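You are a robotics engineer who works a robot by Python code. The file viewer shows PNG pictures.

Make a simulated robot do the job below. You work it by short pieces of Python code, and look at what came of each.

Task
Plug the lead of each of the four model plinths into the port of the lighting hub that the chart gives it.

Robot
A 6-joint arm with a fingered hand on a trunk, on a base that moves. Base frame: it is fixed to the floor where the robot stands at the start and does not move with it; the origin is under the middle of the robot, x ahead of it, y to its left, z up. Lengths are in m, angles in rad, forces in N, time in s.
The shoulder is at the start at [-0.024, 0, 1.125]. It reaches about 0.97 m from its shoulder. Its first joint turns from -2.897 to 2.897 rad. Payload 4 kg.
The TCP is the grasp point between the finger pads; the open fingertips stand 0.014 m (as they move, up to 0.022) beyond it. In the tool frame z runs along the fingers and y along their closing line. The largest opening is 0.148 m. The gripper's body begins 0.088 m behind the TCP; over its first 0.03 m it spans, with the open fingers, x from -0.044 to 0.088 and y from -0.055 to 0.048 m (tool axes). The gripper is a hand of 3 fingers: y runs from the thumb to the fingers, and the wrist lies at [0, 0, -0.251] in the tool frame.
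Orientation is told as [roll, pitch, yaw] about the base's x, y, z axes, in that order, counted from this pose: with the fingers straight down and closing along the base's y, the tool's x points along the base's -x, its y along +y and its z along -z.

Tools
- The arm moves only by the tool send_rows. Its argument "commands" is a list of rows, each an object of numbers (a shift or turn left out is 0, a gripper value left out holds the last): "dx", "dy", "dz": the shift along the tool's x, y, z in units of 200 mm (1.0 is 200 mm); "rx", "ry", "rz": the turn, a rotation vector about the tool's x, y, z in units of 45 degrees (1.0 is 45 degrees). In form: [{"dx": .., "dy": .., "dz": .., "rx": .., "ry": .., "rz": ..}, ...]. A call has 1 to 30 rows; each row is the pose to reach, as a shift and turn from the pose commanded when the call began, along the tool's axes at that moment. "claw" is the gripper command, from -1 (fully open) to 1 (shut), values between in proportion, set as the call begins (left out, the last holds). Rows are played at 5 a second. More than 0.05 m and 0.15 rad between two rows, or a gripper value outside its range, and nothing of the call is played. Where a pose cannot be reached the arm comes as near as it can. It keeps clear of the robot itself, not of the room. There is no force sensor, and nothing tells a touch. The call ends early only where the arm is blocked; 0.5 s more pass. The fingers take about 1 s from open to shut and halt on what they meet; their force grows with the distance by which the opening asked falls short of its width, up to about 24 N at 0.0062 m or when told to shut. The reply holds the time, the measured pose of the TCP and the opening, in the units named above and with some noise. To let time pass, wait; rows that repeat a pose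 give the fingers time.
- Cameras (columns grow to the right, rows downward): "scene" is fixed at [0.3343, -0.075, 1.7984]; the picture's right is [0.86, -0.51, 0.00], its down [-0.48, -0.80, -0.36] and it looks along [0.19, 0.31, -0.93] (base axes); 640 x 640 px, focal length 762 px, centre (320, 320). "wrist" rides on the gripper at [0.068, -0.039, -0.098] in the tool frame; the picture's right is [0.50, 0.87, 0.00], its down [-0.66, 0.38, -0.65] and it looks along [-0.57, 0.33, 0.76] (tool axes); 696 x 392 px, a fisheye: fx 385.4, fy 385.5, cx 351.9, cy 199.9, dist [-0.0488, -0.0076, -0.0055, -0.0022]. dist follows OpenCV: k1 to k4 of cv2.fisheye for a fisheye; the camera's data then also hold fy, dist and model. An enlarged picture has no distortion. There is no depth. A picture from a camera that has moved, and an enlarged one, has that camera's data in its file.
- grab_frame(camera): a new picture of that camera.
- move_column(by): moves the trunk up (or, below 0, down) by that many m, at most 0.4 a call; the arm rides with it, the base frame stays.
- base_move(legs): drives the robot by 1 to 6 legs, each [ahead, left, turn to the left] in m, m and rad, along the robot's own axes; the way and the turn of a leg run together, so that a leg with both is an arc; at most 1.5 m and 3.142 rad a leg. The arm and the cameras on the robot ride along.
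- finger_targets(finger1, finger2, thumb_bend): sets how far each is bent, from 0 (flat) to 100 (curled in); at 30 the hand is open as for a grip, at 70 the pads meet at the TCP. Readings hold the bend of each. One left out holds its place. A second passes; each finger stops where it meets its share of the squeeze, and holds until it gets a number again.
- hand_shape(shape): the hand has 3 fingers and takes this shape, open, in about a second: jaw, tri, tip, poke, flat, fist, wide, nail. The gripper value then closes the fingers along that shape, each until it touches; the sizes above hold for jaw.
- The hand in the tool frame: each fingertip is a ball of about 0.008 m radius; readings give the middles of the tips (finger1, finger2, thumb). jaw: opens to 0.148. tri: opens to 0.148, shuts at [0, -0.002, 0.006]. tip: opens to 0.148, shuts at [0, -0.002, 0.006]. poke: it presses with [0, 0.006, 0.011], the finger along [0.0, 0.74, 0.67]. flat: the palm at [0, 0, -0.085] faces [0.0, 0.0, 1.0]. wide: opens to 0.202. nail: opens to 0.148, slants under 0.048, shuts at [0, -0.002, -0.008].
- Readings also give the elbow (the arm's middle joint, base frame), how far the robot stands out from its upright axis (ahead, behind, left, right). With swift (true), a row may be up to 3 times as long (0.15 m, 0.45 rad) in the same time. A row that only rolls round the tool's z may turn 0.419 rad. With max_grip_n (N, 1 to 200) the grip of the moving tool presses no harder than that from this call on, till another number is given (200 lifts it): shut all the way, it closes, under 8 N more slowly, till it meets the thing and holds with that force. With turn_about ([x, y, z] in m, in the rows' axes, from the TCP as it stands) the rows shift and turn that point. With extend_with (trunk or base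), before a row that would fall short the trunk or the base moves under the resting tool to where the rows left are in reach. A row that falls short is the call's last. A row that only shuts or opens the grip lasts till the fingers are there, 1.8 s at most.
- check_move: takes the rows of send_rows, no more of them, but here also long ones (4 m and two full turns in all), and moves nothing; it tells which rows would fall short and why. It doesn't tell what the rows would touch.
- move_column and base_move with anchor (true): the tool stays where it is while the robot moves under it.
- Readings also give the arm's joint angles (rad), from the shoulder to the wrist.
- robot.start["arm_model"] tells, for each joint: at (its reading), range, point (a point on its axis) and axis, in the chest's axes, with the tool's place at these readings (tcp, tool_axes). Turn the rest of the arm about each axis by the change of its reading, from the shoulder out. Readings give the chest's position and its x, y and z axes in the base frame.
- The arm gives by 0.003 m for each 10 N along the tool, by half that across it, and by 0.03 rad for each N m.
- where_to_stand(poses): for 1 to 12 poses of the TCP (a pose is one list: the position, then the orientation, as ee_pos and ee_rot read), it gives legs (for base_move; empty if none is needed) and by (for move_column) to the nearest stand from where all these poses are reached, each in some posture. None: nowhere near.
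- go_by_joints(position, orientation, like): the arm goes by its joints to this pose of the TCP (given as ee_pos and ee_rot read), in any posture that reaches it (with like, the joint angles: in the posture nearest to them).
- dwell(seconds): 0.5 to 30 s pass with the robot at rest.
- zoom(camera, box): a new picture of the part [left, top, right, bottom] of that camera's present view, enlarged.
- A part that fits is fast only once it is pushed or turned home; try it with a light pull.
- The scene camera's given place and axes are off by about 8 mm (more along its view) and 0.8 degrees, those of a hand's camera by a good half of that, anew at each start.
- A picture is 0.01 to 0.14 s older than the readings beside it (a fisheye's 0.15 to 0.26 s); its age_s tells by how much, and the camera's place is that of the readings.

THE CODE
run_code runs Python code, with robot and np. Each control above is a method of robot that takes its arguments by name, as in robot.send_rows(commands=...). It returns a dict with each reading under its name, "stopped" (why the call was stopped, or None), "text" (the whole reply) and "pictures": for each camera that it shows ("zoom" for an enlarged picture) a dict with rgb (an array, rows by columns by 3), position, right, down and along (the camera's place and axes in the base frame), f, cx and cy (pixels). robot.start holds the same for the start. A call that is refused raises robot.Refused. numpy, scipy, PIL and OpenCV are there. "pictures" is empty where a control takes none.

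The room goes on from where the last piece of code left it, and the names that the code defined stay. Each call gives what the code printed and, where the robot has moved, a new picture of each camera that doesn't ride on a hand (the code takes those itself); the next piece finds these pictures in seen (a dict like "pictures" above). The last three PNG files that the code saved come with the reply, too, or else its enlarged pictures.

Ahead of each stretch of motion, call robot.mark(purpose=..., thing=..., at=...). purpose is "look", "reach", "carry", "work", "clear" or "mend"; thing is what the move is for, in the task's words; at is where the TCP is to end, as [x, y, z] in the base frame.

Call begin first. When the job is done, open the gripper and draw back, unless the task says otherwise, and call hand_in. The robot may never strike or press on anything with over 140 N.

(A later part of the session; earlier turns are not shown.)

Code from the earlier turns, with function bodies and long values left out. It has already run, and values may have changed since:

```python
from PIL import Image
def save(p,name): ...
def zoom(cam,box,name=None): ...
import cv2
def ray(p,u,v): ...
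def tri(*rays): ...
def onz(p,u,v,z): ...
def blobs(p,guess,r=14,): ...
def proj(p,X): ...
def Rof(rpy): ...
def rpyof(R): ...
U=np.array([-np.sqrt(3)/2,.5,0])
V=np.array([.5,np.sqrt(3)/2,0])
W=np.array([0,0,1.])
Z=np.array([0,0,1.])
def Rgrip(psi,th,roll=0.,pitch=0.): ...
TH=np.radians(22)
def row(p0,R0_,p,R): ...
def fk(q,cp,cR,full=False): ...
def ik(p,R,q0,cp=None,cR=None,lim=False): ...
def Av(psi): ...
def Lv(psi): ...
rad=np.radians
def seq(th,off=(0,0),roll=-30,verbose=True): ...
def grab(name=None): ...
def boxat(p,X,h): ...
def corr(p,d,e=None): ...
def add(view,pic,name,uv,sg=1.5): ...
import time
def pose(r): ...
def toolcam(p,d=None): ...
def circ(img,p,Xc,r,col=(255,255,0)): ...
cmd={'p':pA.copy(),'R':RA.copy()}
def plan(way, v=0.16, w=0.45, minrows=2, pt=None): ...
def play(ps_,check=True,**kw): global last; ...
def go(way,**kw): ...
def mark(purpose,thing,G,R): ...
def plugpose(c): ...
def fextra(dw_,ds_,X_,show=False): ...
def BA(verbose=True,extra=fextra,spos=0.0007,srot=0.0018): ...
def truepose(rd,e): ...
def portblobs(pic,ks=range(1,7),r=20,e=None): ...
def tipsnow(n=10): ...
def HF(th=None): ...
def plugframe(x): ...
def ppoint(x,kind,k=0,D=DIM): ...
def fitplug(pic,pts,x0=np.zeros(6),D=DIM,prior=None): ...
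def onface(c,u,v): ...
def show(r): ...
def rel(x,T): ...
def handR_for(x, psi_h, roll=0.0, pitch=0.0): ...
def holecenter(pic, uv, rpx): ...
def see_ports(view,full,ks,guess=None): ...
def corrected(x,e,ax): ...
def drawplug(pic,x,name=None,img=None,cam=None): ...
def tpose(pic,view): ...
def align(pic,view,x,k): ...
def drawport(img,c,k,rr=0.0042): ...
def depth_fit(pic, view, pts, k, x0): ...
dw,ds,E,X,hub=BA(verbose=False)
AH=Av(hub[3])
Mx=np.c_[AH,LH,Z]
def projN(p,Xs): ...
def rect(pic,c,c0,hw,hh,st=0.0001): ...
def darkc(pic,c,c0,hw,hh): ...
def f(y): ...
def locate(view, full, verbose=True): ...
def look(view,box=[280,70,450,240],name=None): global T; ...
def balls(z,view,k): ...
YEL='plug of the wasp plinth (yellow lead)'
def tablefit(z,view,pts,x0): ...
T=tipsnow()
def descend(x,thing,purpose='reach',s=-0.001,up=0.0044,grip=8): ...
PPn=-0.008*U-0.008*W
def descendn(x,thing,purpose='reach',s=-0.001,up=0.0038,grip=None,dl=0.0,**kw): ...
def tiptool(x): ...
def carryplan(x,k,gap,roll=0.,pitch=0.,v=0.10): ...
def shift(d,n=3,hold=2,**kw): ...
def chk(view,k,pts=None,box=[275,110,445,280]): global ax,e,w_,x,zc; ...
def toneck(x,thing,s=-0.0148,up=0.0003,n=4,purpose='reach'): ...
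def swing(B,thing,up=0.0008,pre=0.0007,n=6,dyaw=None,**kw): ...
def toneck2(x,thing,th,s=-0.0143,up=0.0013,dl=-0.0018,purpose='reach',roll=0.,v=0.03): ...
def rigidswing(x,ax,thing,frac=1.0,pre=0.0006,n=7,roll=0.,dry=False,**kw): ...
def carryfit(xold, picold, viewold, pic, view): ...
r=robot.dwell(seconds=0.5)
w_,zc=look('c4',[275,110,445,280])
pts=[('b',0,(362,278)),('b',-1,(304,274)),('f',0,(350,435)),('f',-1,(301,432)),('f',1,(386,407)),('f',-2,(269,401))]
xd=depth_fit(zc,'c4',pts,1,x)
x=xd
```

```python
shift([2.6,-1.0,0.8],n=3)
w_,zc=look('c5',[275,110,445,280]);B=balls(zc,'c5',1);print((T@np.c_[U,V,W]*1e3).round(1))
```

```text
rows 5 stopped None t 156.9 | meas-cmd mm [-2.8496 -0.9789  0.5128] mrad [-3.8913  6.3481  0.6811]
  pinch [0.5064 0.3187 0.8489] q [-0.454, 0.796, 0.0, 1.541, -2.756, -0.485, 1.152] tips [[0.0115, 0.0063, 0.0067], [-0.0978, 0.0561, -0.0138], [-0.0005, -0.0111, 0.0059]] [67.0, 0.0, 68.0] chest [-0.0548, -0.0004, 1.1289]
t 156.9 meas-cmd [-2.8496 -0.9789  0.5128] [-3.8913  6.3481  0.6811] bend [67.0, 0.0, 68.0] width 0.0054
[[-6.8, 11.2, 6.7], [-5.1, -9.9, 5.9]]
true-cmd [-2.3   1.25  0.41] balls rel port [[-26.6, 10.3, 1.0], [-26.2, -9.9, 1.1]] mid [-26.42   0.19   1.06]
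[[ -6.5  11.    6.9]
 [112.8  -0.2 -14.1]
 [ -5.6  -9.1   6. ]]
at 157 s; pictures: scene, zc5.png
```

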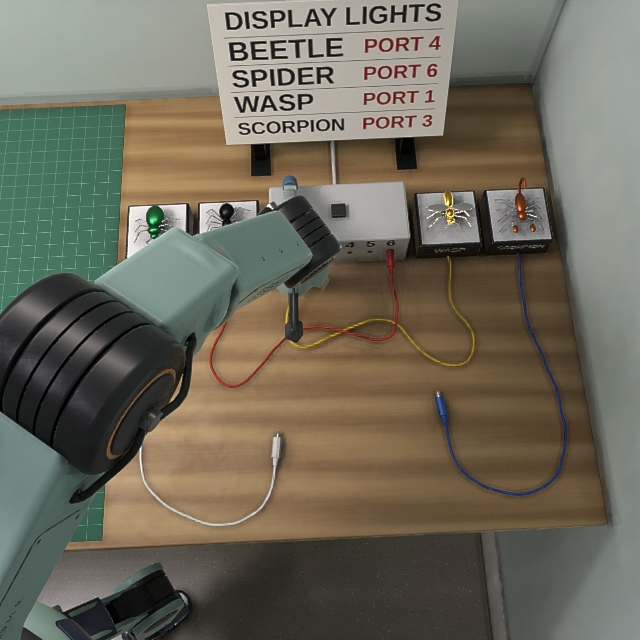

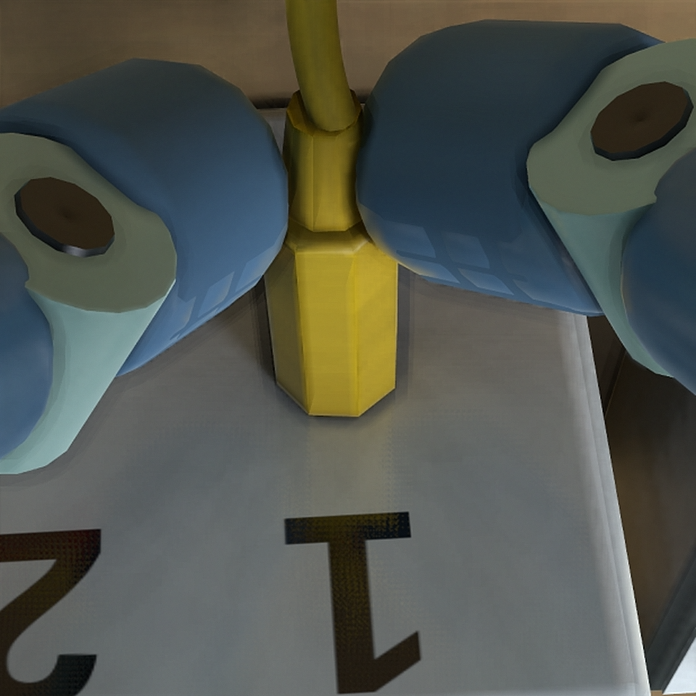

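```python
pts=[('b',0,(356,254)),('b',-1,(297,251)),('f',0,(359,417)),('f',-1,(308,414)),('f',1,(394,390)),('f',-2,(277,383))]
xd=depth_fit(zc,'c5',pts,1,x);rel(xd,T);x=xd
robot.mark(purpose='work',thing=YEL,at=[float(v) for v in cmd['p']-AH*0.006])
shift([-6.0,-0.5,0],n=3)
w_,zc=look('c6',[275,110,445,280]);B=balls(zc,'c6',1);print((T@np.c_[U,V,W]*1e3).round(1))
```

```text
pos mm [ 17.2903   0.38   -13.8245] ypr deg [ 1.5394  5.5631 17.5681] rms 0.66 sd [0.3054 0.0879 0.1646] [0.2419 0.3227 0.8582]
  constrained depth mm 9.23 yaw,pitch [0.8 2.3]
tip in plug frame [-10.   10.9   1.5] 11.0
tip in plug frame [-9.8 -9.2  2.7] 9.6
axis below pinch line mm 2.14
rows 5 stopped None t 158.0 | meas-cmd mm [-0.982  -0.2432 -0.4872] mrad [-2.9121  4.6042  0.6809]
  pinch [0.5059 0.3139 0.8479] q [-0.449, 0.789, 0.0, 1.559, -2.742, -0.473, 1.133] tips [[0.0076, 0.0068, 0.0064], [-0.0978, 0.0561, -0.0138], [0.0007, -0.0106, 0.0049]] [69.0, 0.0, 68.0] chest [-0.0545, 0.0005, 1.1289]
t 158.0 meas-cmd [-0.982  -0.2432 -0.4872] [-2.9121  4.6042  0.6809] bend [69.0, 0.0, 68.0] width 0.0033
[[-3.2, 9.7, 6.4], [-5.9, -8.8, 4.9]]
true-cmd [-1.08  0.52 -0.73] balls rel port [[-28.9, 8.4, 1.8], [-30.8, -10.3, 1.2]] mid [-29.83  -0.97   1.46]
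[[ -3.5  10.5   5.9]
 [112.8  -0.2 -14. ]
 [ -5.   -8.2   5. ]]
at 158 s; pictures: scene, zc6.png
```

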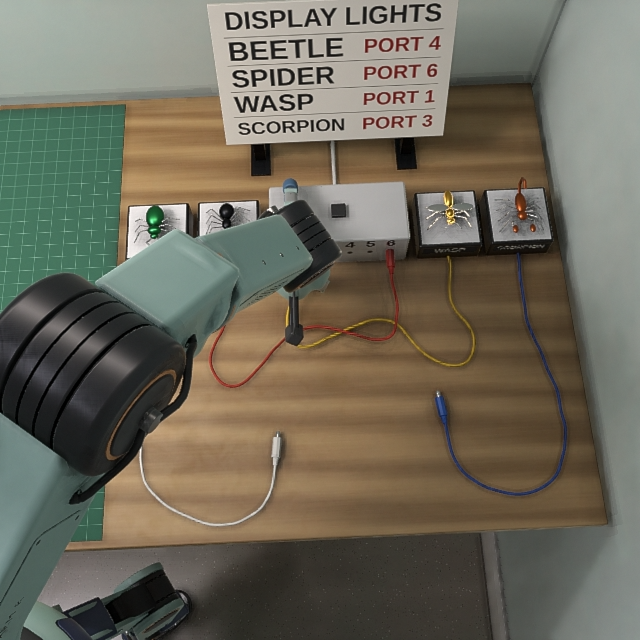

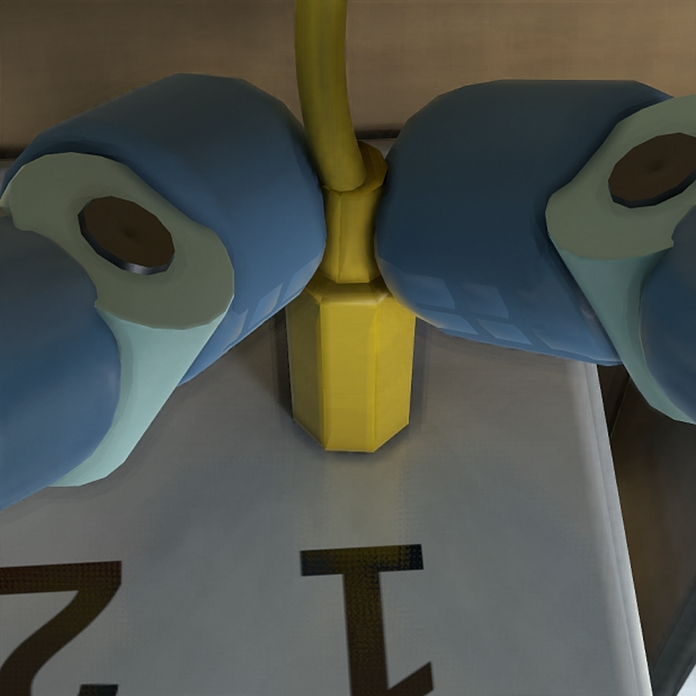

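```python
shift([-3.0,0.3,-0.3],n=2)
w_,zc=look('c7',[275,110,445,280]);B=balls(zc,'c7',1)
robot.mark(purpose='clear',thing=YEL,at=[float(v) for v in cmd['p']-AH*0.02+Z*0.035])
r=robot.finger_targets(finger1=65,thumb_bend=65);last=r;show(r);time.sleep(0.3)
w_,zc=look('c8',[275,110,445,280]);B=balls(zc,'c8',1)
```

```text
rows 4 stopped None t 159.3 | meas-cmd mm [-0.6122 -0.6328  0.2128] mrad [ 0.7357  2.0631 -0.8138]
  pinch [0.5046 0.3109 0.8483] q [-0.445, 0.784, 0.0, 1.571, -2.735, -0.468, 1.122] tips [[0.0086, 0.0064, 0.0059], [-0.0978, 0.0561, -0.0138], [-0.0006, -0.0096, 0.0063]] [68.0, 0.0, 68.0] chest [-0.0543, 0.0003, 1.1289]
t 159.3 meas-cmd [-0.6122 -0.6328  0.2128] [ 0.7357  2.0631 -0.8138] bend [68.0, 0.0, 68.0] width 0.0043
[[-4.2, 9.8, 5.9], [-4.3, -8.6, 6.3]]
true-cmd [-0.27  0.79 -0.05] balls rel port [[-31.4, 8.8, 3.1], [-33.4, -9.8, 2.5]] mid [-32.38  -0.51   2.83]
t 160.3 meas-cmd [-0.7122 -0.7328  0.1128] [-0.2414  3.8082 -0.8155] bend [65.0, 0.0, 65.0] width 0.0158
[[-8.6, 15.3, 5.9], [-8.6, -14.2, 6.2]]
true-cmd [-0.84  0.93 -0.18] balls rel port [[-36.3, 14.4, 0.7], [-36.7, -15.6, -0.9]] mid [-36.51  -0.59  -0.09]
at 160 s; pictures: scene, zc7.png, zc8.png
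```

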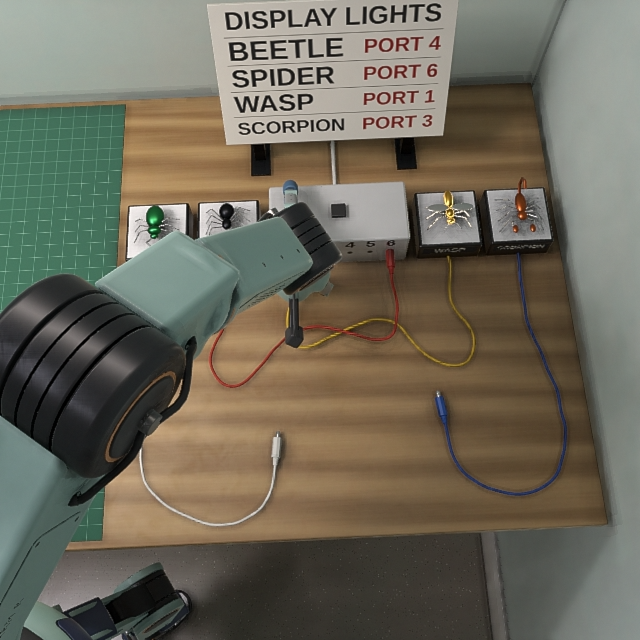

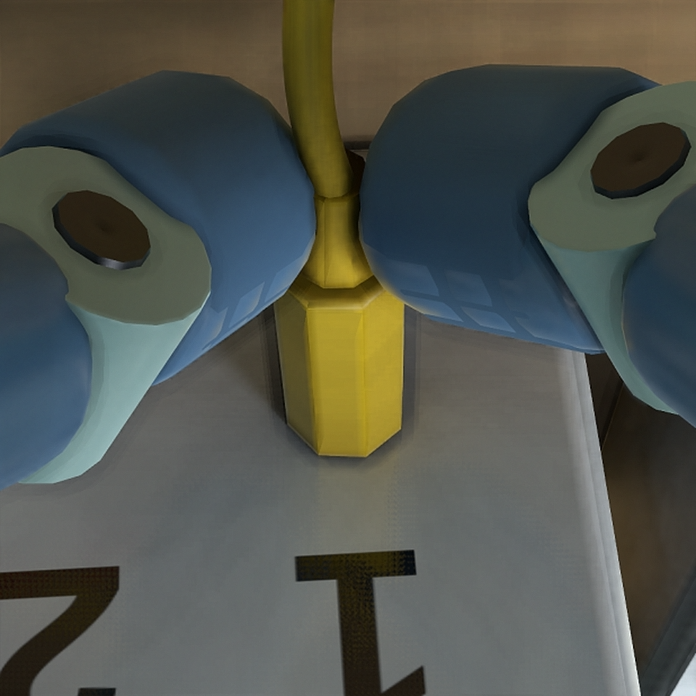

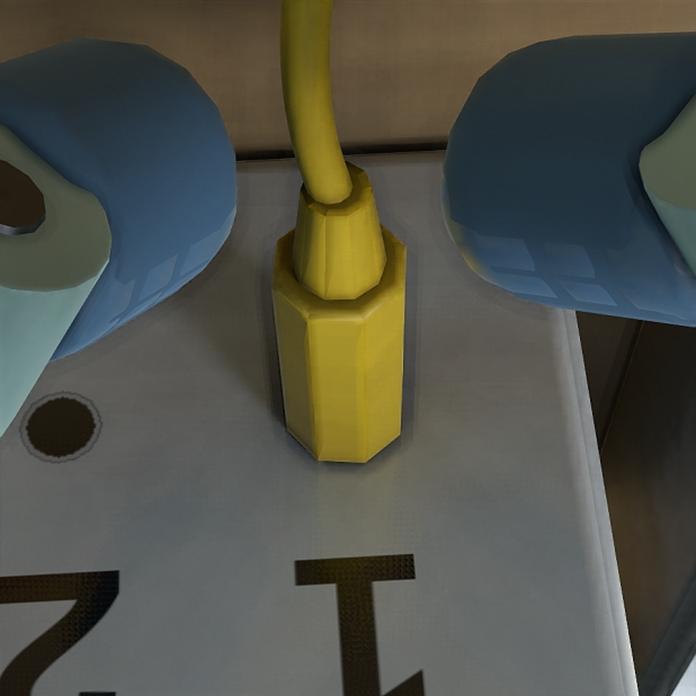

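```python
pts=[('b',0,(367,323)),('b',-1,(307,320)),('b',-2,(273,284)),('b',1,(403,291)),('f',0,(366,463)),('f',-1,(318,460)),('f',1,(400,435)),('f',-2,(287,429))]
xd=depth_fit(zc,'c8',pts,1,x)
WHI='plug of the beetle plinth (white lead)';BLU='plug of the scorpion plinth (blue lead)'
Gw,psw=plugpose('white');print(Gw,np.degrees(psw))
Rw_=Rgrip(psw,TH,0)
b0=cmd['p']+cmd['R']@PPn
hov=Gw+Z*0.026-Av(psw)*0.002
way=[(b0+Z*0.028-AH*0.014,cmd['R']),((b0+hov)/2+Z*0.035,Rgrip((psw+hub[3])/2,rad(21),rad(1))),(hov,Rw_)]
ps_=plan(way,v=0.16,w=0.4,pt=PPn)
print(len(ps_),robot.check_move(commands=[row(cmd['p'],cmd['R'],p,R) for p,R in ps_+[(ps_[-1][0]-Z*0.024,Rw_)]])['text'])
s=zoom('scene',[227,400,327,500],'s.png')
print(proj(corr(s,ds) if 'ds' in globals() else s,X['white_p']),proj(corr(s,ds) if 'ds' in globals() else s,X['white_t']))
for p,R in ps_: print(((p+R@PPn-X['p1'])@Mx*1e3).round(0))
```

```text
pos mm [ 24.7817   1.1273 -12.1678] ypr deg [ 1.6583  4.0153 18.2782] rms 1.11 sd [0.3332 0.0612 0.1629] [0.2047 0.2936 0.6594]
  constrained depth mm 9.33 yaw,pitch [0.9 1. ]
[0.3722 0.1248 0.8064] 55.47482671177122
11 every row is in reach
fingertips at the last pose, as now bent (base frame): [[0.361, 0.136, 0.795], [0.433, 0.213, 0.859], [0.386, 0.119, 0.795]]
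[326.5842 209.1597] [307.6034 417.3009]
[-41.  -3.  19.]
[-48.  -3.  37.]
[-65.  -2.  41.]
[-96.   3.  41.]
[-132.    9.   41.]
[-165.   14.   40.]
[-196.   18.   33.]
[-226.   22.   21.]
[-250.   25.    9.]
[-264.   27.    0.]
[-269.   27.   -2.]
at 160 s; pictures: scene, s.png
```

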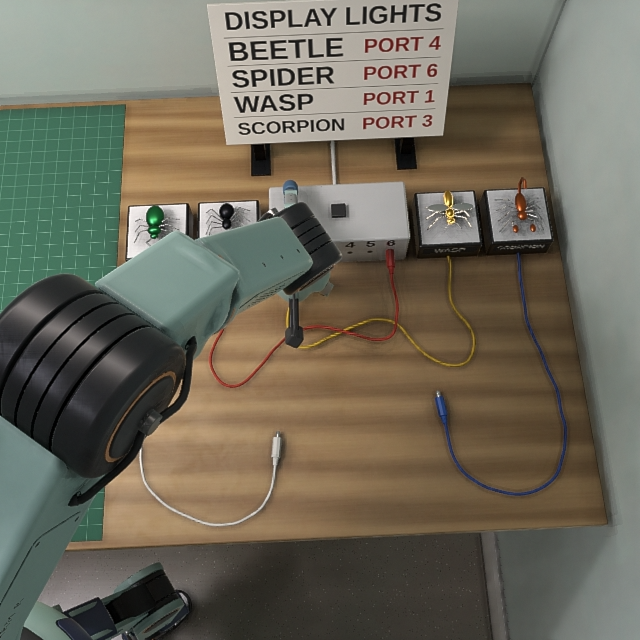

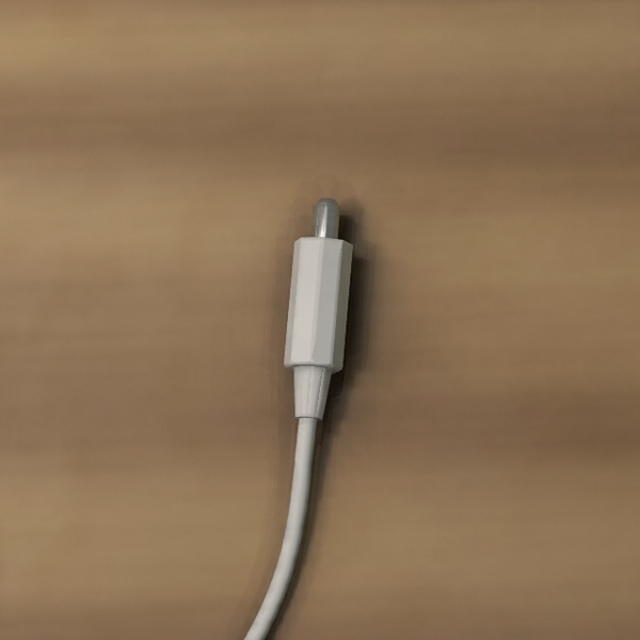

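```python
robot.mark(purpose='clear',thing=YEL,at=[float(v) for v in cmd['p']+Z*0.03-AH*0.02])
play(plan([(b0+Z*0.014-AH*0.005,cmd['R']),(b0+Z*0.03-AH*0.025,cmd['R'])],v=0.07,pt=PPn,minrows=3))
CL=1-2*0.0205/0.148
b1_=cmd['p']+cmd['R']@PPn
ps_=plan([((b1_+hov)/2+Z*0.018,Rgrip((psw+hub[3])/2,rad(21),rad(1))),(hov,Rw_)],v=0.16,w=0.4,pt=PPn)
robot.mark(purpose='reach',thing=WHI,at=[float(v) for v in ps_[-1][0]])
play(ps_,claw=CL);show(last);print(last['shape'])
```

```text
rows 4 stopped None t 161.5 | meas-cmd mm [ 0.3935 -0.8427 -0.2872] mrad [ 0.7357  2.0631 -0.8138]
  pinch [0.4939 0.2886 0.8778] q [-0.421, 0.688, 0.0, 1.658, -2.724, -0.48, 1.093] tips [[0.0151, 0.009, 0.0059], [-0.0978, 0.0561, -0.0138], [0.0004, -0.0166, 0.0062]] [65.0, 0.0, 65.0] chest [-0.0544, 0.0003, 1.1289]
rows 10 stopped None t 164.0 | meas-cmd mm [-0.7911  0.5791 -0.3728] mrad [1.3576 3.2071 0.5828]
  pinch [0.3703 0.1237 0.832 ] q [-0.152, 0.539, 0.0, 2.318, -1.182, -0.283, -0.668] tips [[0.0121, 0.0072, -0.01], [-0.0152, 0.0076, -0.0097], [-0.0005, -0.0242, -0.0099]] [72.0, 71.0, 54.0] chest [-0.0543, 0.0004, 1.1289]
t 164.0 meas-cmd [-0.7911  0.5791 -0.3728] [1.3576 3.2071 0.5828] bend [72.0, 71.0, 54.0] width 0.0271
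[[-6.9, 12.3, -10.0], [-11.7, -21.2, -9.9]]
nail
at 164 s; pictures: scene
```

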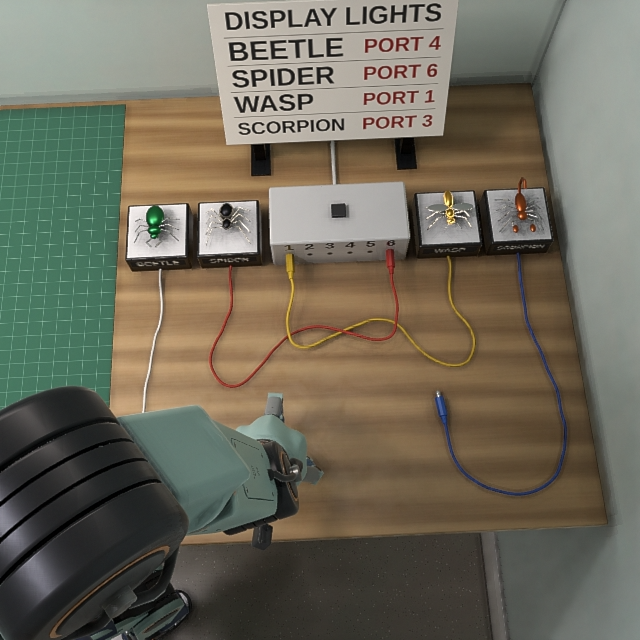

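```python
time.sleep(0.5)
w_,zc=look('d1x',[275,80,435,240]);save(w_,'w.png');print((T@np.c_[U,V,W]*1e3).round(1))
```

```text
[[ -7.3  13.7  -9.1]
 [ 16.9  -0.3  -9.3]
 [-11.6 -19.6  -9.1]]
at 164 s; pictures: scene, zd1x.png, w.png
```

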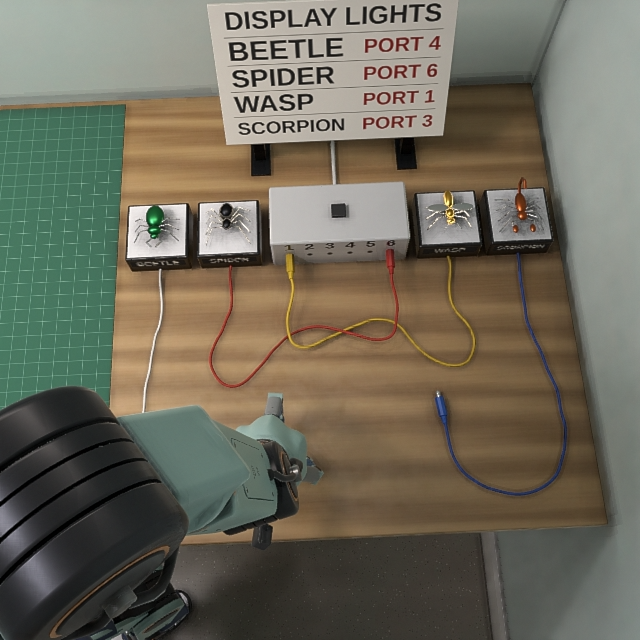

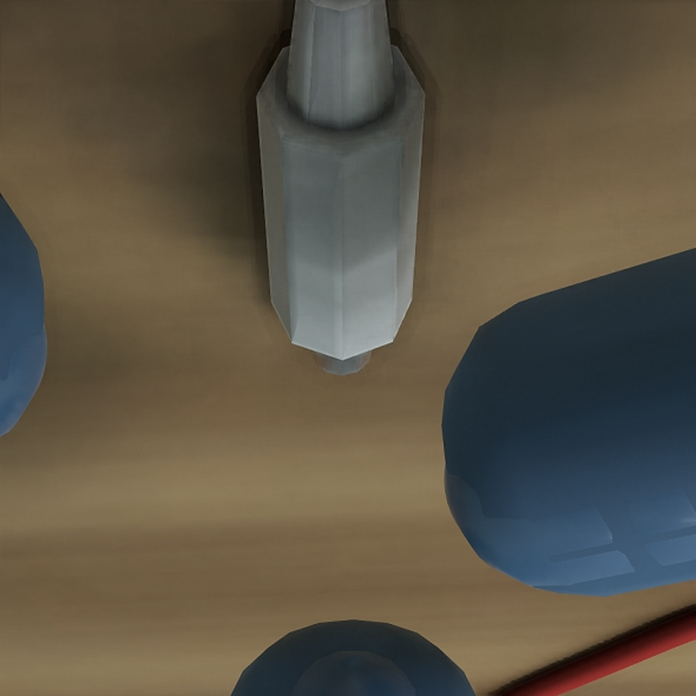

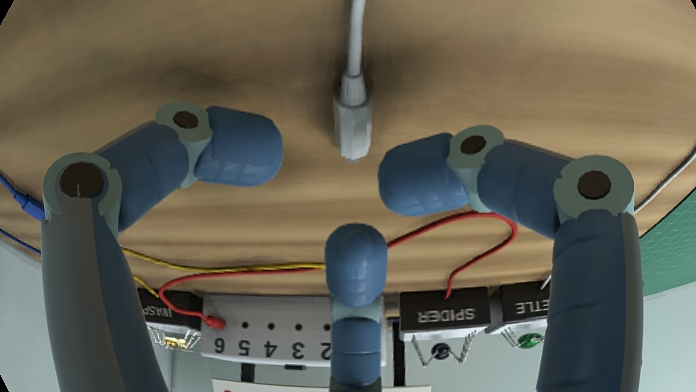

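```python
pts=[('b',0,(341,158)),('b',-1,(283,143)),('b',1,(402,143)),('b',-2,(257,97)),('b',2,(425,96)),('f',0,(342,359)),('f',-1,(293,342)),('f',1,(392,341)),('f',-2,(272,300)),('f',2,(412,299))]
x=tablefit(zc,'d1x',pts,np.array([0,0,-0.024,0,0,0]));drawplug(zc,x,'o.png')
o,Rp=plugframe(x);a=cmd['R']@Rp[:,0];ps=np.arctan2(a[1],a[0]);Rn=Rgrip(ps,TH,0)
tg=cmd['p']+cmd['R']@(o-Rp[:,0]*0.001)+Z*0.015
ps_=plan([(tg,Rn)],v=0.03,pt=PPn,minrows=3);play(ps_);show(last)
```

```text
pos mm [  2.1579  -0.7862 -25.7424] ypr deg [0.0145 0.0505 0.3056] rms 1.02 sd [0.4978 0.0431 0.3917] [0.1673 0.2035 0.4796]
world [0.3725 0.1248 0.8064] 55.77947725728923 true-cmd [-0.4467  0.346  -0.2618]
rows 3 stopped None t 164.9 | meas-cmd mm [-0.4932 -0.4307 -0.5295] mrad [1.3572 3.2072 0.3297]
  pinch [0.3719 0.1232 0.8211] q [-0.152, 0.571, 0.0, 2.306, -1.117, -0.29, -0.735] tips [[0.0154, 0.0086, -0.0072], [-0.0165, 0.0087, -0.0081], [0.0, -0.0182, -0.0082]] [70.0, 70.0, 58.0] chest [-0.0544, 0.0003, 1.1289]
t 164.9 meas-cmd [-0.4932 -0.4307 -0.5295] [1.3572 3.2072 0.3297] bend [70.0, 70.0, 58.0] width 0.0191
[[-9.0, 15.1, -7.2], [-9.1, -15.8, -8.2]]
at 165 s; pictures: scene, o.png
```

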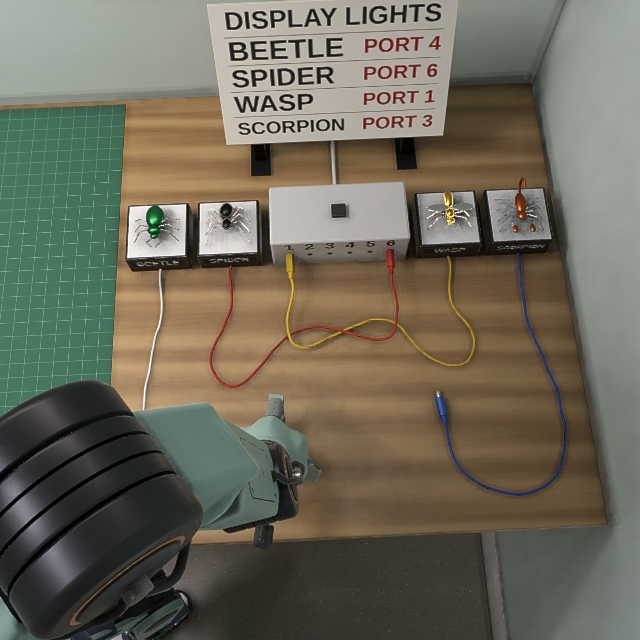

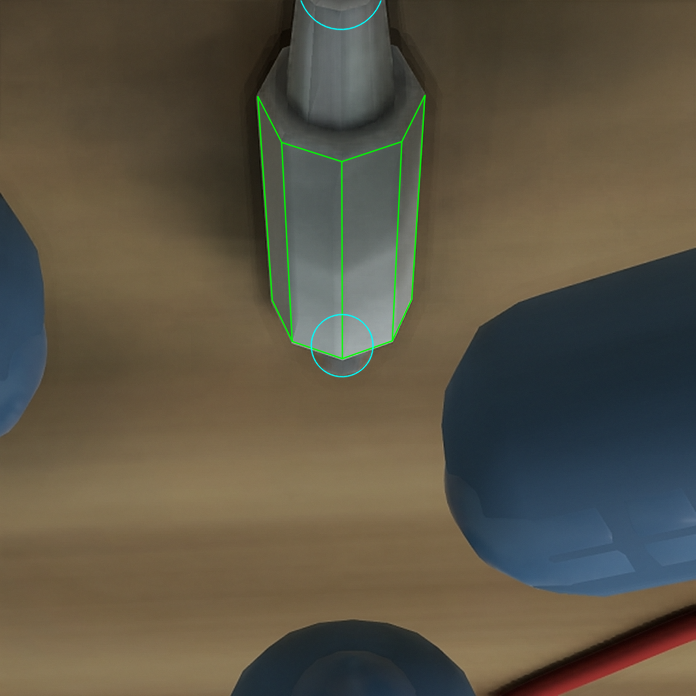

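```python
r=robot.finger_targets(finger2=0);last=r;show(r);print(r['fingertips'])
w_,zc=look('d2x',[265,95,445,275]);print((T@np.c_[U,V,W]*1e3).round(1))
```

```text
t 166.2 meas-cmd [-0.4932 -0.6307 -0.4295] [1.3572 3.2072 0.3297] bend [70.0, 44.0, 59.0] width 0.0162
[[-9.0, 15.1, -7.2], [-9.1, -15.8, -8.2]]
[[0.0154, 0.0086, -0.0072], [-0.049, 0.0287, 0.0014], [0.0, -0.0182, -0.0082]]
[[ -8.7  15.6  -8.2]
 [ 56.8   0.9   1.8]
 [ -9.1 -15.2  -8.2]]
at 166 s; pictures: scene, zd2x.png
```

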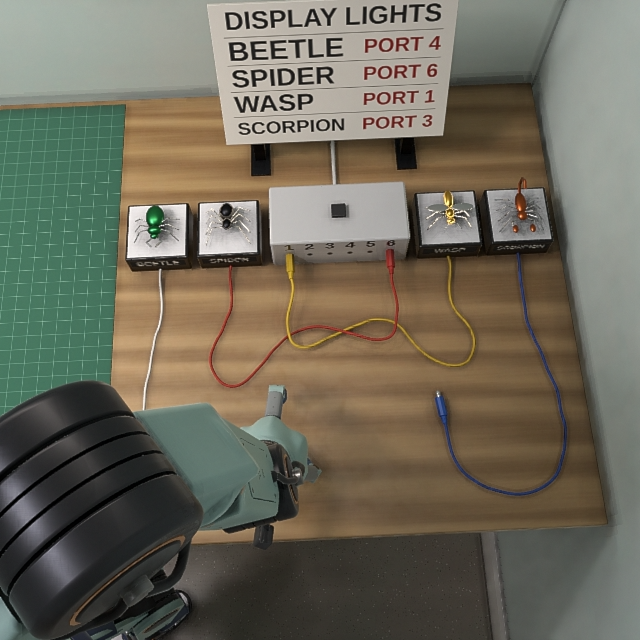

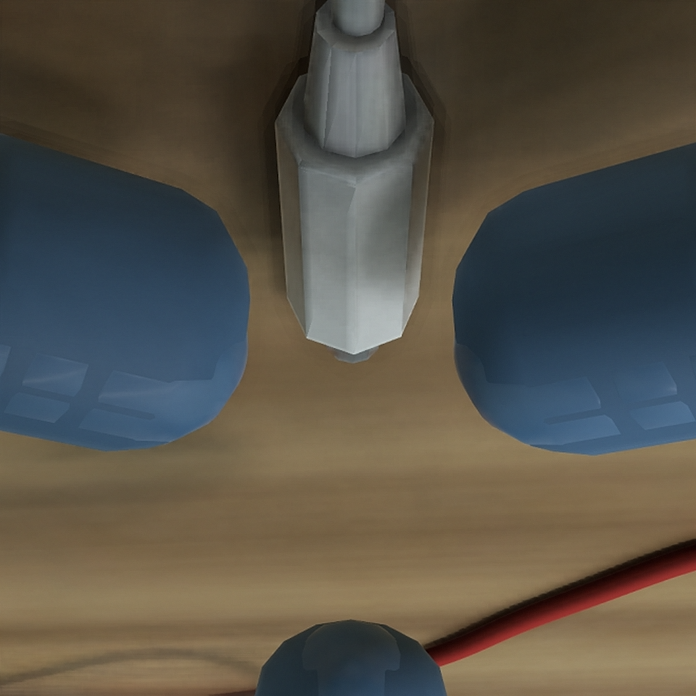

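```python
pts=[('b',0,(355,187)),('b',-1,(299,167)),('b',1,(412,168)),('b',-2,(276,122)),('b',2,(434,123)),('f',0,(353,354)),('f',-1,(306,337)),('f',1,(401,336)),('f',-2,(287,295)),('f',2,(419,296))]
x=tablefit(zc,'d2x',pts,np.array([0,0,-0.015,0,0,0]))
o,Rp=plugframe(x);a=cmd['R']@Rp[:,0];ps=np.arctan2(a[1],a[0]);Rn=Rgrip(ps,TH,0)
tg=cmd['p']+cmd['R']@(o-Rp[:,0]*0.001)+Z*0.0034
robot.mark(purpose='reach',thing=WHI,at=[float(v) for v in tg-Rn@PPn])
ps_=plan([(tg,Rn)],v=0.009,pt=PPn,minrows=3);play(ps_);show(last)
play([ps_[-1]]*2,max_grip_n=8);show(last)
w_,zc=look('d3x',[265,110,445,290]);print((T@np.c_[U,V,W]*1e3).round(1))
```

```text
pos mm [  0.5683   0.2246 -14.8096] ypr deg [-0.0389 -0.0236 -0.289 ] rms 0.52 sd [0.5404 0.0455 0.3709] [0.178  0.2012 0.4934]
world [0.3723 0.1246 0.8068] 55.73411607117164 true-cmd [-0.2556  0.3691 -0.0635]
rows 9 stopped None t 168.5 | meas-cmd mm [-0.8688 -1.0986  1.1796] mrad [1.3583 3.2068 1.0084]
  pinch [0.3711 0.1223 0.8114] q [-0.15, 0.602, 0.0, 2.302, -1.042, -0.304, -0.817] tips [[0.0154, 0.0086, -0.0072], [-0.0969, 0.0564, -0.0128], [0.0, -0.0182, -0.0082]] [70.0, 2.0, 55.0] chest [-0.0544, 0.0003, 1.1289]
t 168.5 meas-cmd [-0.8688 -1.0986  1.1796] [1.3583 3.2068 1.0084] bend [70.0, 2.0, 55.0] width 0.0159
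[[-9.0, 15.1, -7.2], [-9.1, -15.8, -8.2]]
rows 2 stopped None t 169.0 | meas-cmd mm [-0.8688 -1.0986  1.2796] mrad [1.3583 3.2068 1.0084]
  pinch [0.3711 0.1223 0.8115] q [-0.15, 0.602, 0.0, 2.302, -1.042, -0.304, -0.817] tips [[0.0154, 0.0086, -0.0072], [-0.0969, 0.0564, -0.0128], [0.0, -0.0182, -0.0082]] [70.0, 2.0, 55.0] chest [-0.0544, 0.0003, 1.1289]
t 169.0 meas-cmd [-0.8688 -1.0986  1.2796] [1.3583 3.2068 1.0084] bend [70.0, 2.0, 55.0] width 0.0159
[[-9.0, 15.1, -7.2], [-9.1, -15.8, -8.2]]
[[ -8.7  15.6  -8.1]
 [111.8   0.3 -13.2]
 [ -9.2 -15.3  -8.2]]
at 169 s; pictures: scene, zd3x.png
```

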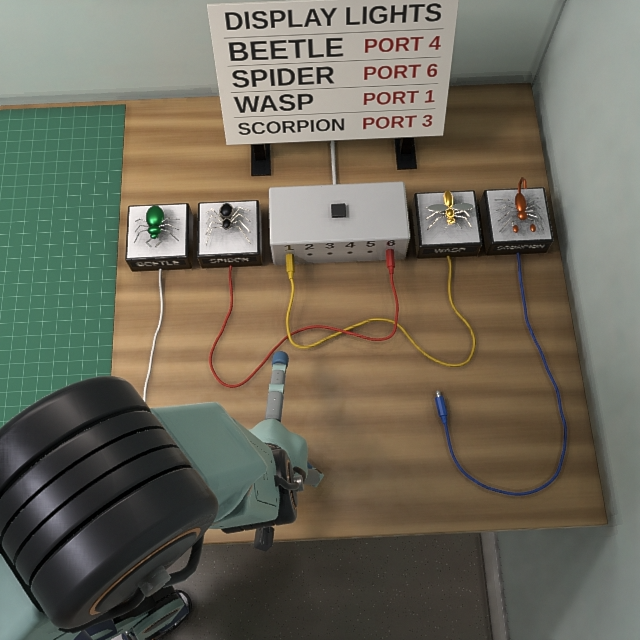

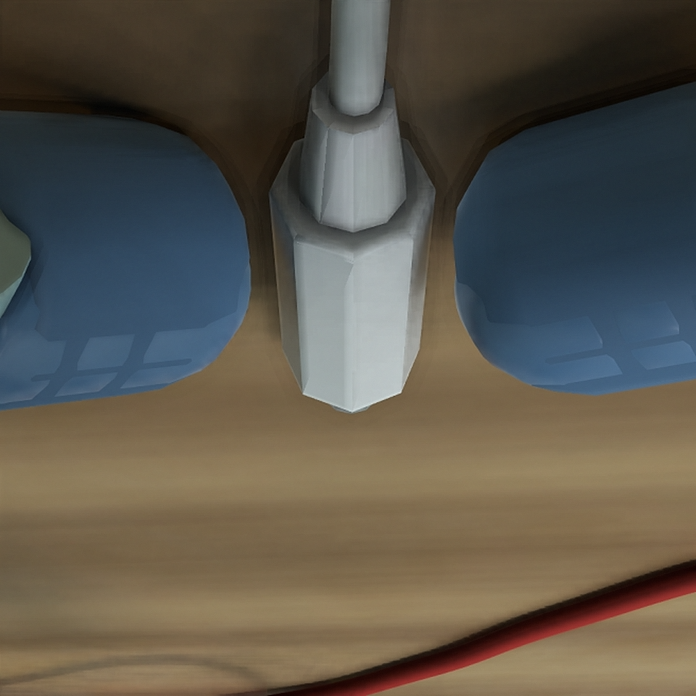

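```python
pts=[('b',0,(353,263)),('b',-1,(294,238)),('b',1,(414,240)),('b',-2,(270,191)),('b',2,(436,193)),('f',0,(352,412)),('f',-1,(302,393)),('f',1,(401,393))]
x=tablefit(zc,'d3x',pts,np.array([0,0,-0.004,0,0,0]));rel(x,T)
p,R=tpose(zc,'d3x');print([p+R@t for t in T])
```

```text
pos mm [ 1.2099  0.0384 -3.6541] ypr deg [-0.0316  0.115  -0.5253] rms 1.0 sd [0.5889 0.0533 0.3333] [0.2123 0.2065 0.5647]
world [0.3722 0.1239 0.8068] 55.82518437817771 true-cmd [-0.4826 -0.5103  0.2015]
tip in plug frame [-1.9 15.6  3.5] 16.0
tip in plug frame [ -2.3 -15.3   3.4] 15.7
axis below pinch line mm 3.47
[array([0.3582, 0.131 , 0.8103]), array([0.4326, 0.2133, 0.8602]), array([0.3836, 0.1133, 0.8102])]
at 169 s; pictures: none, as the robot has not moved
```

```python
r=robot.finger_targets(finger1=82,thumb_bend=82);last=r;show(r);time.sleep(0.3)
w_,zc=look('d4x',[265,110,445,290]);print((T@np.c_[U,V,W]*1e3).round(1))
p,R=tpose(zc,'d4x');print([p+R@t for t in T])
```

```text
t 170.3 meas-cmd [-0.1688 -1.5986  1.9796] [-0.3768  2.4508  0.3618] bend [71.0, 2.0, 62.0] width 0.0077
[[-7.5, 13.9, -4.9], [-6.3, -9.3, -4.1]]
[[ -7.4  13.8  -4.2]
 [111.8   0.3 -13.2]
 [ -5.2  -8.3  -3.3]]
[array([0.361 , 0.1311, 0.809 ]), array([0.4325, 0.2121, 0.8621]), array([0.3807, 0.1206, 0.809 ])]
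at 170 s; pictures: scene, zd4x.png
```

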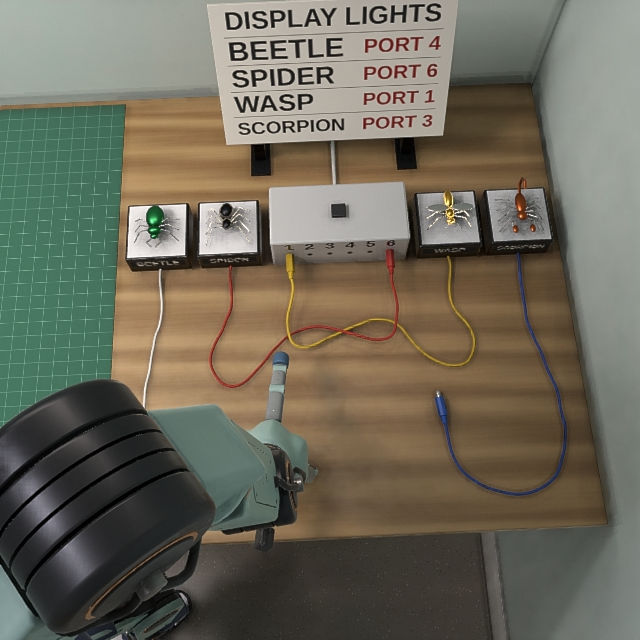

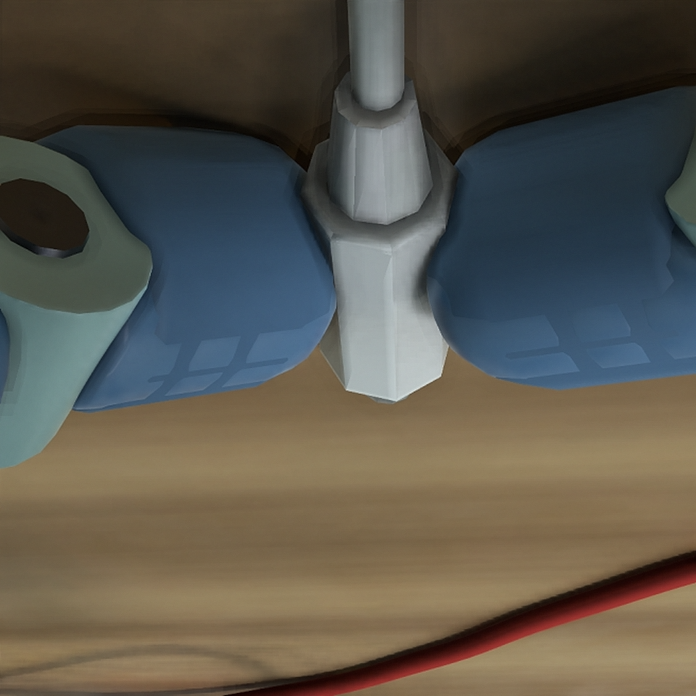

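```python
robot.mark(purpose='carry',thing=WHI,at=[float(v) for v in cmd['p']+Z*0.03])
ps_=[(cmd['p']+Z*d,cmd['R']) for d in (0.0015,0.004,0.007,0.011,0.016,0.022,0.027,0.03,0.03)]
play(ps_);show(last);time.sleep(0.3)
w_,zc=look('d5x',[265,110,445,290]);print((T@np.c_[U,V,W]*1e3).round(1))
```

```text
rows 9 stopped None t 172.8 | meas-cmd mm [-1.1688 -2.1986  0.4796] mrad [1.3583 3.2068 1.0084]
  pinch [0.3708 0.1212 0.8407] q [-0.15, 0.513, 0.0, 2.321, -1.251, -0.274, -0.597] tips [[0.0151, 0.0058, -0.0012], [-0.0969, 0.0564, -0.0128], [-0.0005, -0.0107, -0.001]] [69.0, 2.0, 63.0] chest [-0.0544, 0.0003, 1.1289]
t 172.8 meas-cmd [-1.1688 -2.1986  0.4796] [1.3583 3.2068 1.0084] bend [69.0, 2.0, 63.0] width 0.0072
[[-10.2, 12.6, -1.2], [-4.9, -9.5, -1.0]]
[[-10.2  13.1  -1.2]
 [111.8   0.4 -13.2]
 [ -5.7  -9.1  -1.2]]
at 173 s; pictures: scene, zd5x.png
```

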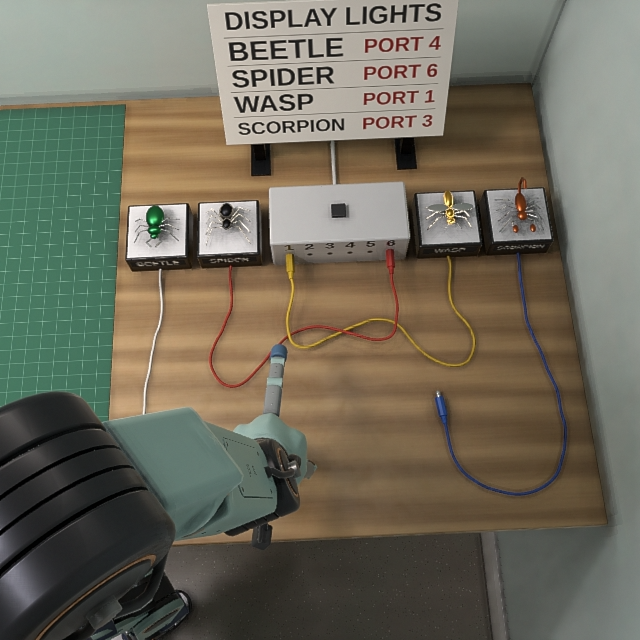

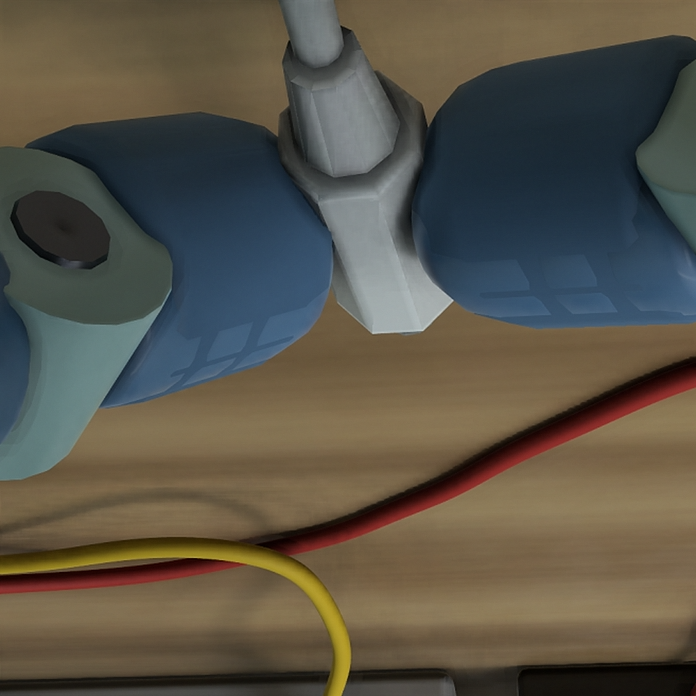

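```python
pts=[('b',0,(377,197)),('b',-1,(317,194)),('b',1,(418,162)),('b',-2,(279,158)),('f',0,(422,331)),('f',-1,(373,333)),('f',1,(454,299)),('f',-2,(337,302))]
x=fitplug(zc,pts,np.array([0,0.002,-0.009,0.2,0,0.3]));rel(x,T)
drawplug(zc,x,'o.png');save(w_,'w.png')
```

```text
pos mm [  6.58     1.531  -12.8647] ypr deg [10.4278 -2.587  16.8079] rms 2.14 sd [0.971  0.0634 0.5944] [0.2188 0.3628 0.636 ]
tip in plug frame [-4.1 12.5  5.5] 13.6
tip in plug frame [ -4.1 -10.1   7.2] 12.4
axis below pinch line mm 6.46
at 173 s; pictures: o.png, w.png
```

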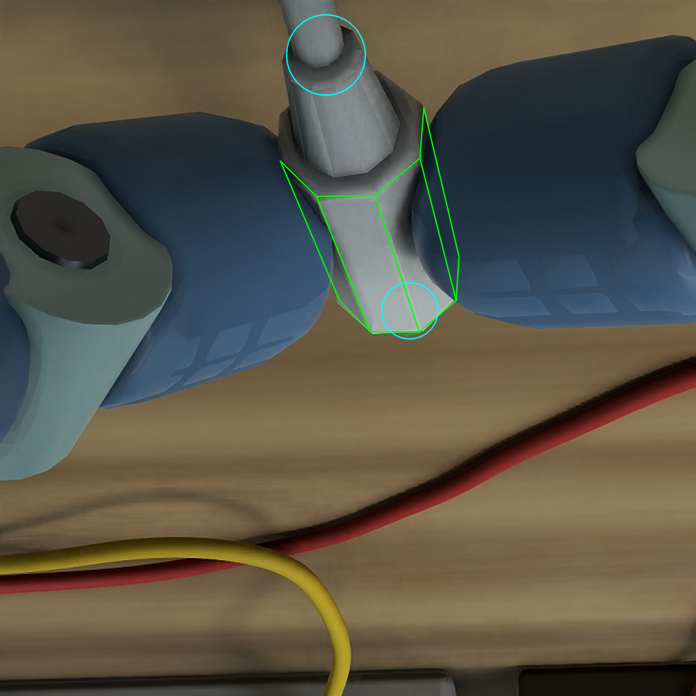

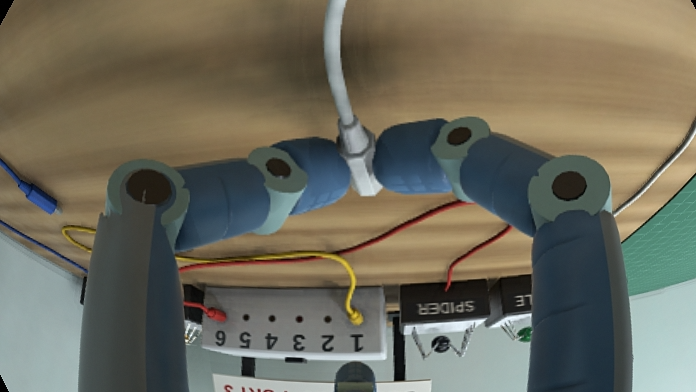

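```python
z2=zoom('wrist',[325,108,420,203]);z2.update({k:w_[k] for k in ('position','right','down','along')})
def enh(z,name):
    g=cv2.cvtColor(z['rgb'],cv2.COLOR_RGB2LAB);g[...,0]=cv2.createCLAHE(3.0,(4,4)).apply(g[...,0]);Image.fromarray(cv2.cvtColor(g,cv2.COLOR_LAB2RGB)).save(name)
enh(z2,'o.png')
```

```text
at 173 s; pictures: o.png
```

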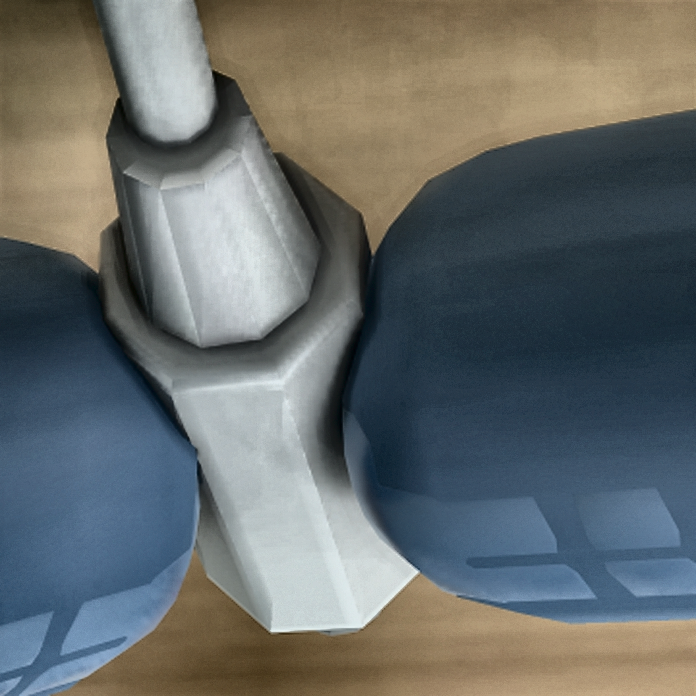

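```python
pts=[('b',0,(283,391)),('b',-1,(173,393)),('b',1,(363,320)),('b',-2,(103,316)),('b',2,(362,214)),('f',0,(362,628)),('f',-1,(272,631)),('f',-2,(208,575))]
x=fitplug(z2,pts,x);rel(x,T)
drawplug(z2,x,'o.png');
```

```text
pos mm [  3.8447   1.5148 -11.0265] ypr deg [10.2749 -4.0497 18.2661] rms 3.58 sd [0.438  0.031  0.2717] [0.1205 0.191  0.3189]
tip in plug frame [-1.4 12.   3.8] 12.6
tip in plug frame [ -1.5 -10.6   5.5] 11.9
axis below pinch line mm 4.68
at 173 s; pictures: o.png
```

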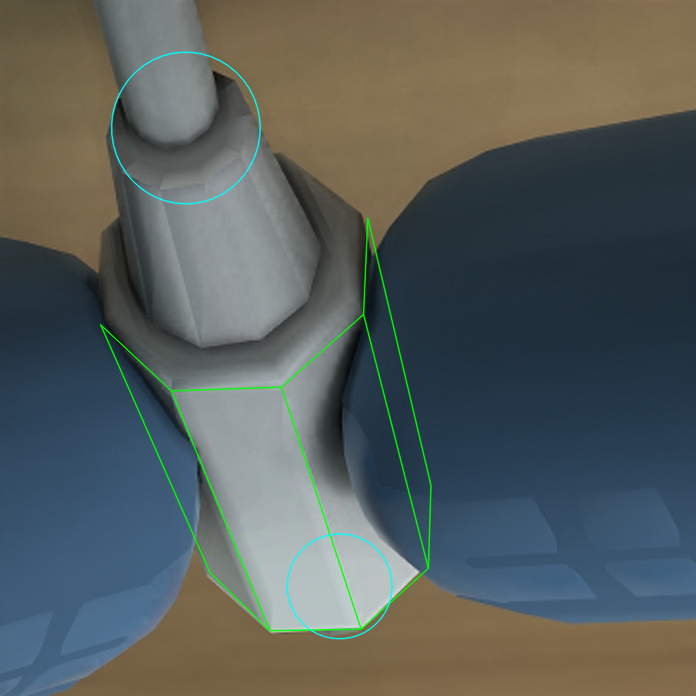

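```python
xW=x.copy();ptsW=pts
ps_,tip0,tg=carryplan(x,4,0.008,0,v=0.085)
p_,R_=ps_[-1]
ex=ps_+[(p_+AH*0.012,R_),(p_+AH*0.012-Z*0.007,R_)]
t=robot.check_move(commands=[row(cmd['p'],cmd['R'],p,R) for p,R in ex])['text'];print(len(ps_),t)
if t.startswith('every'):
    robot.mark(purpose='carry',thing=WHI,at=[float(v) for v in ps_[-1][0]])
    play(ps_+[ps_[-1]]*2);show(last);time.sleep(0.3)
    w_,zc=look('e1',[300,108,420,228]);save(w_,'w.png');print((T@np.c_[U,V,W]*1e3).round(1));enh(zc,'ze1.png')
```

```text
21 every row is in reach
fingertips at the last pose, as now bent (base frame): [[0.574, 0.294, 0.832], [0.649, 0.367, 0.896], [0.594, 0.283, 0.833]]
rows 23 stopped None t 177.4 | meas-cmd mm [-1.0688  0.0595 -0.0452] mrad [ 4.273  -2.396  -2.0656]
  pinch [0.577  0.2743 0.8453] q [-0.342, 0.831, 0.0, 1.503, -2.519, -0.363, 0.974] tips [[0.0151, 0.0058, -0.0012], [-0.0969, 0.0564, -0.0128], [-0.0005, -0.0107, -0.001]] [69.0, 2.0, 63.0] chest [-0.0543, 0.0003, 1.1289]
t 177.4 meas-cmd [-1.0688  0.0595 -0.0452] [ 4.273  -2.396  -2.0656] bend [69.0, 2.0, 63.0] width 0.007
[[-10.2, 12.6, -1.2], [-4.9, -9.5, -1.0]]
[[-10.1  13.   -1.3]
 [111.8   0.3 -13.3]
 [ -5.7  -9.2  -1.3]]
at 177 s; pictures: scene, w.png, ze1.png
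```

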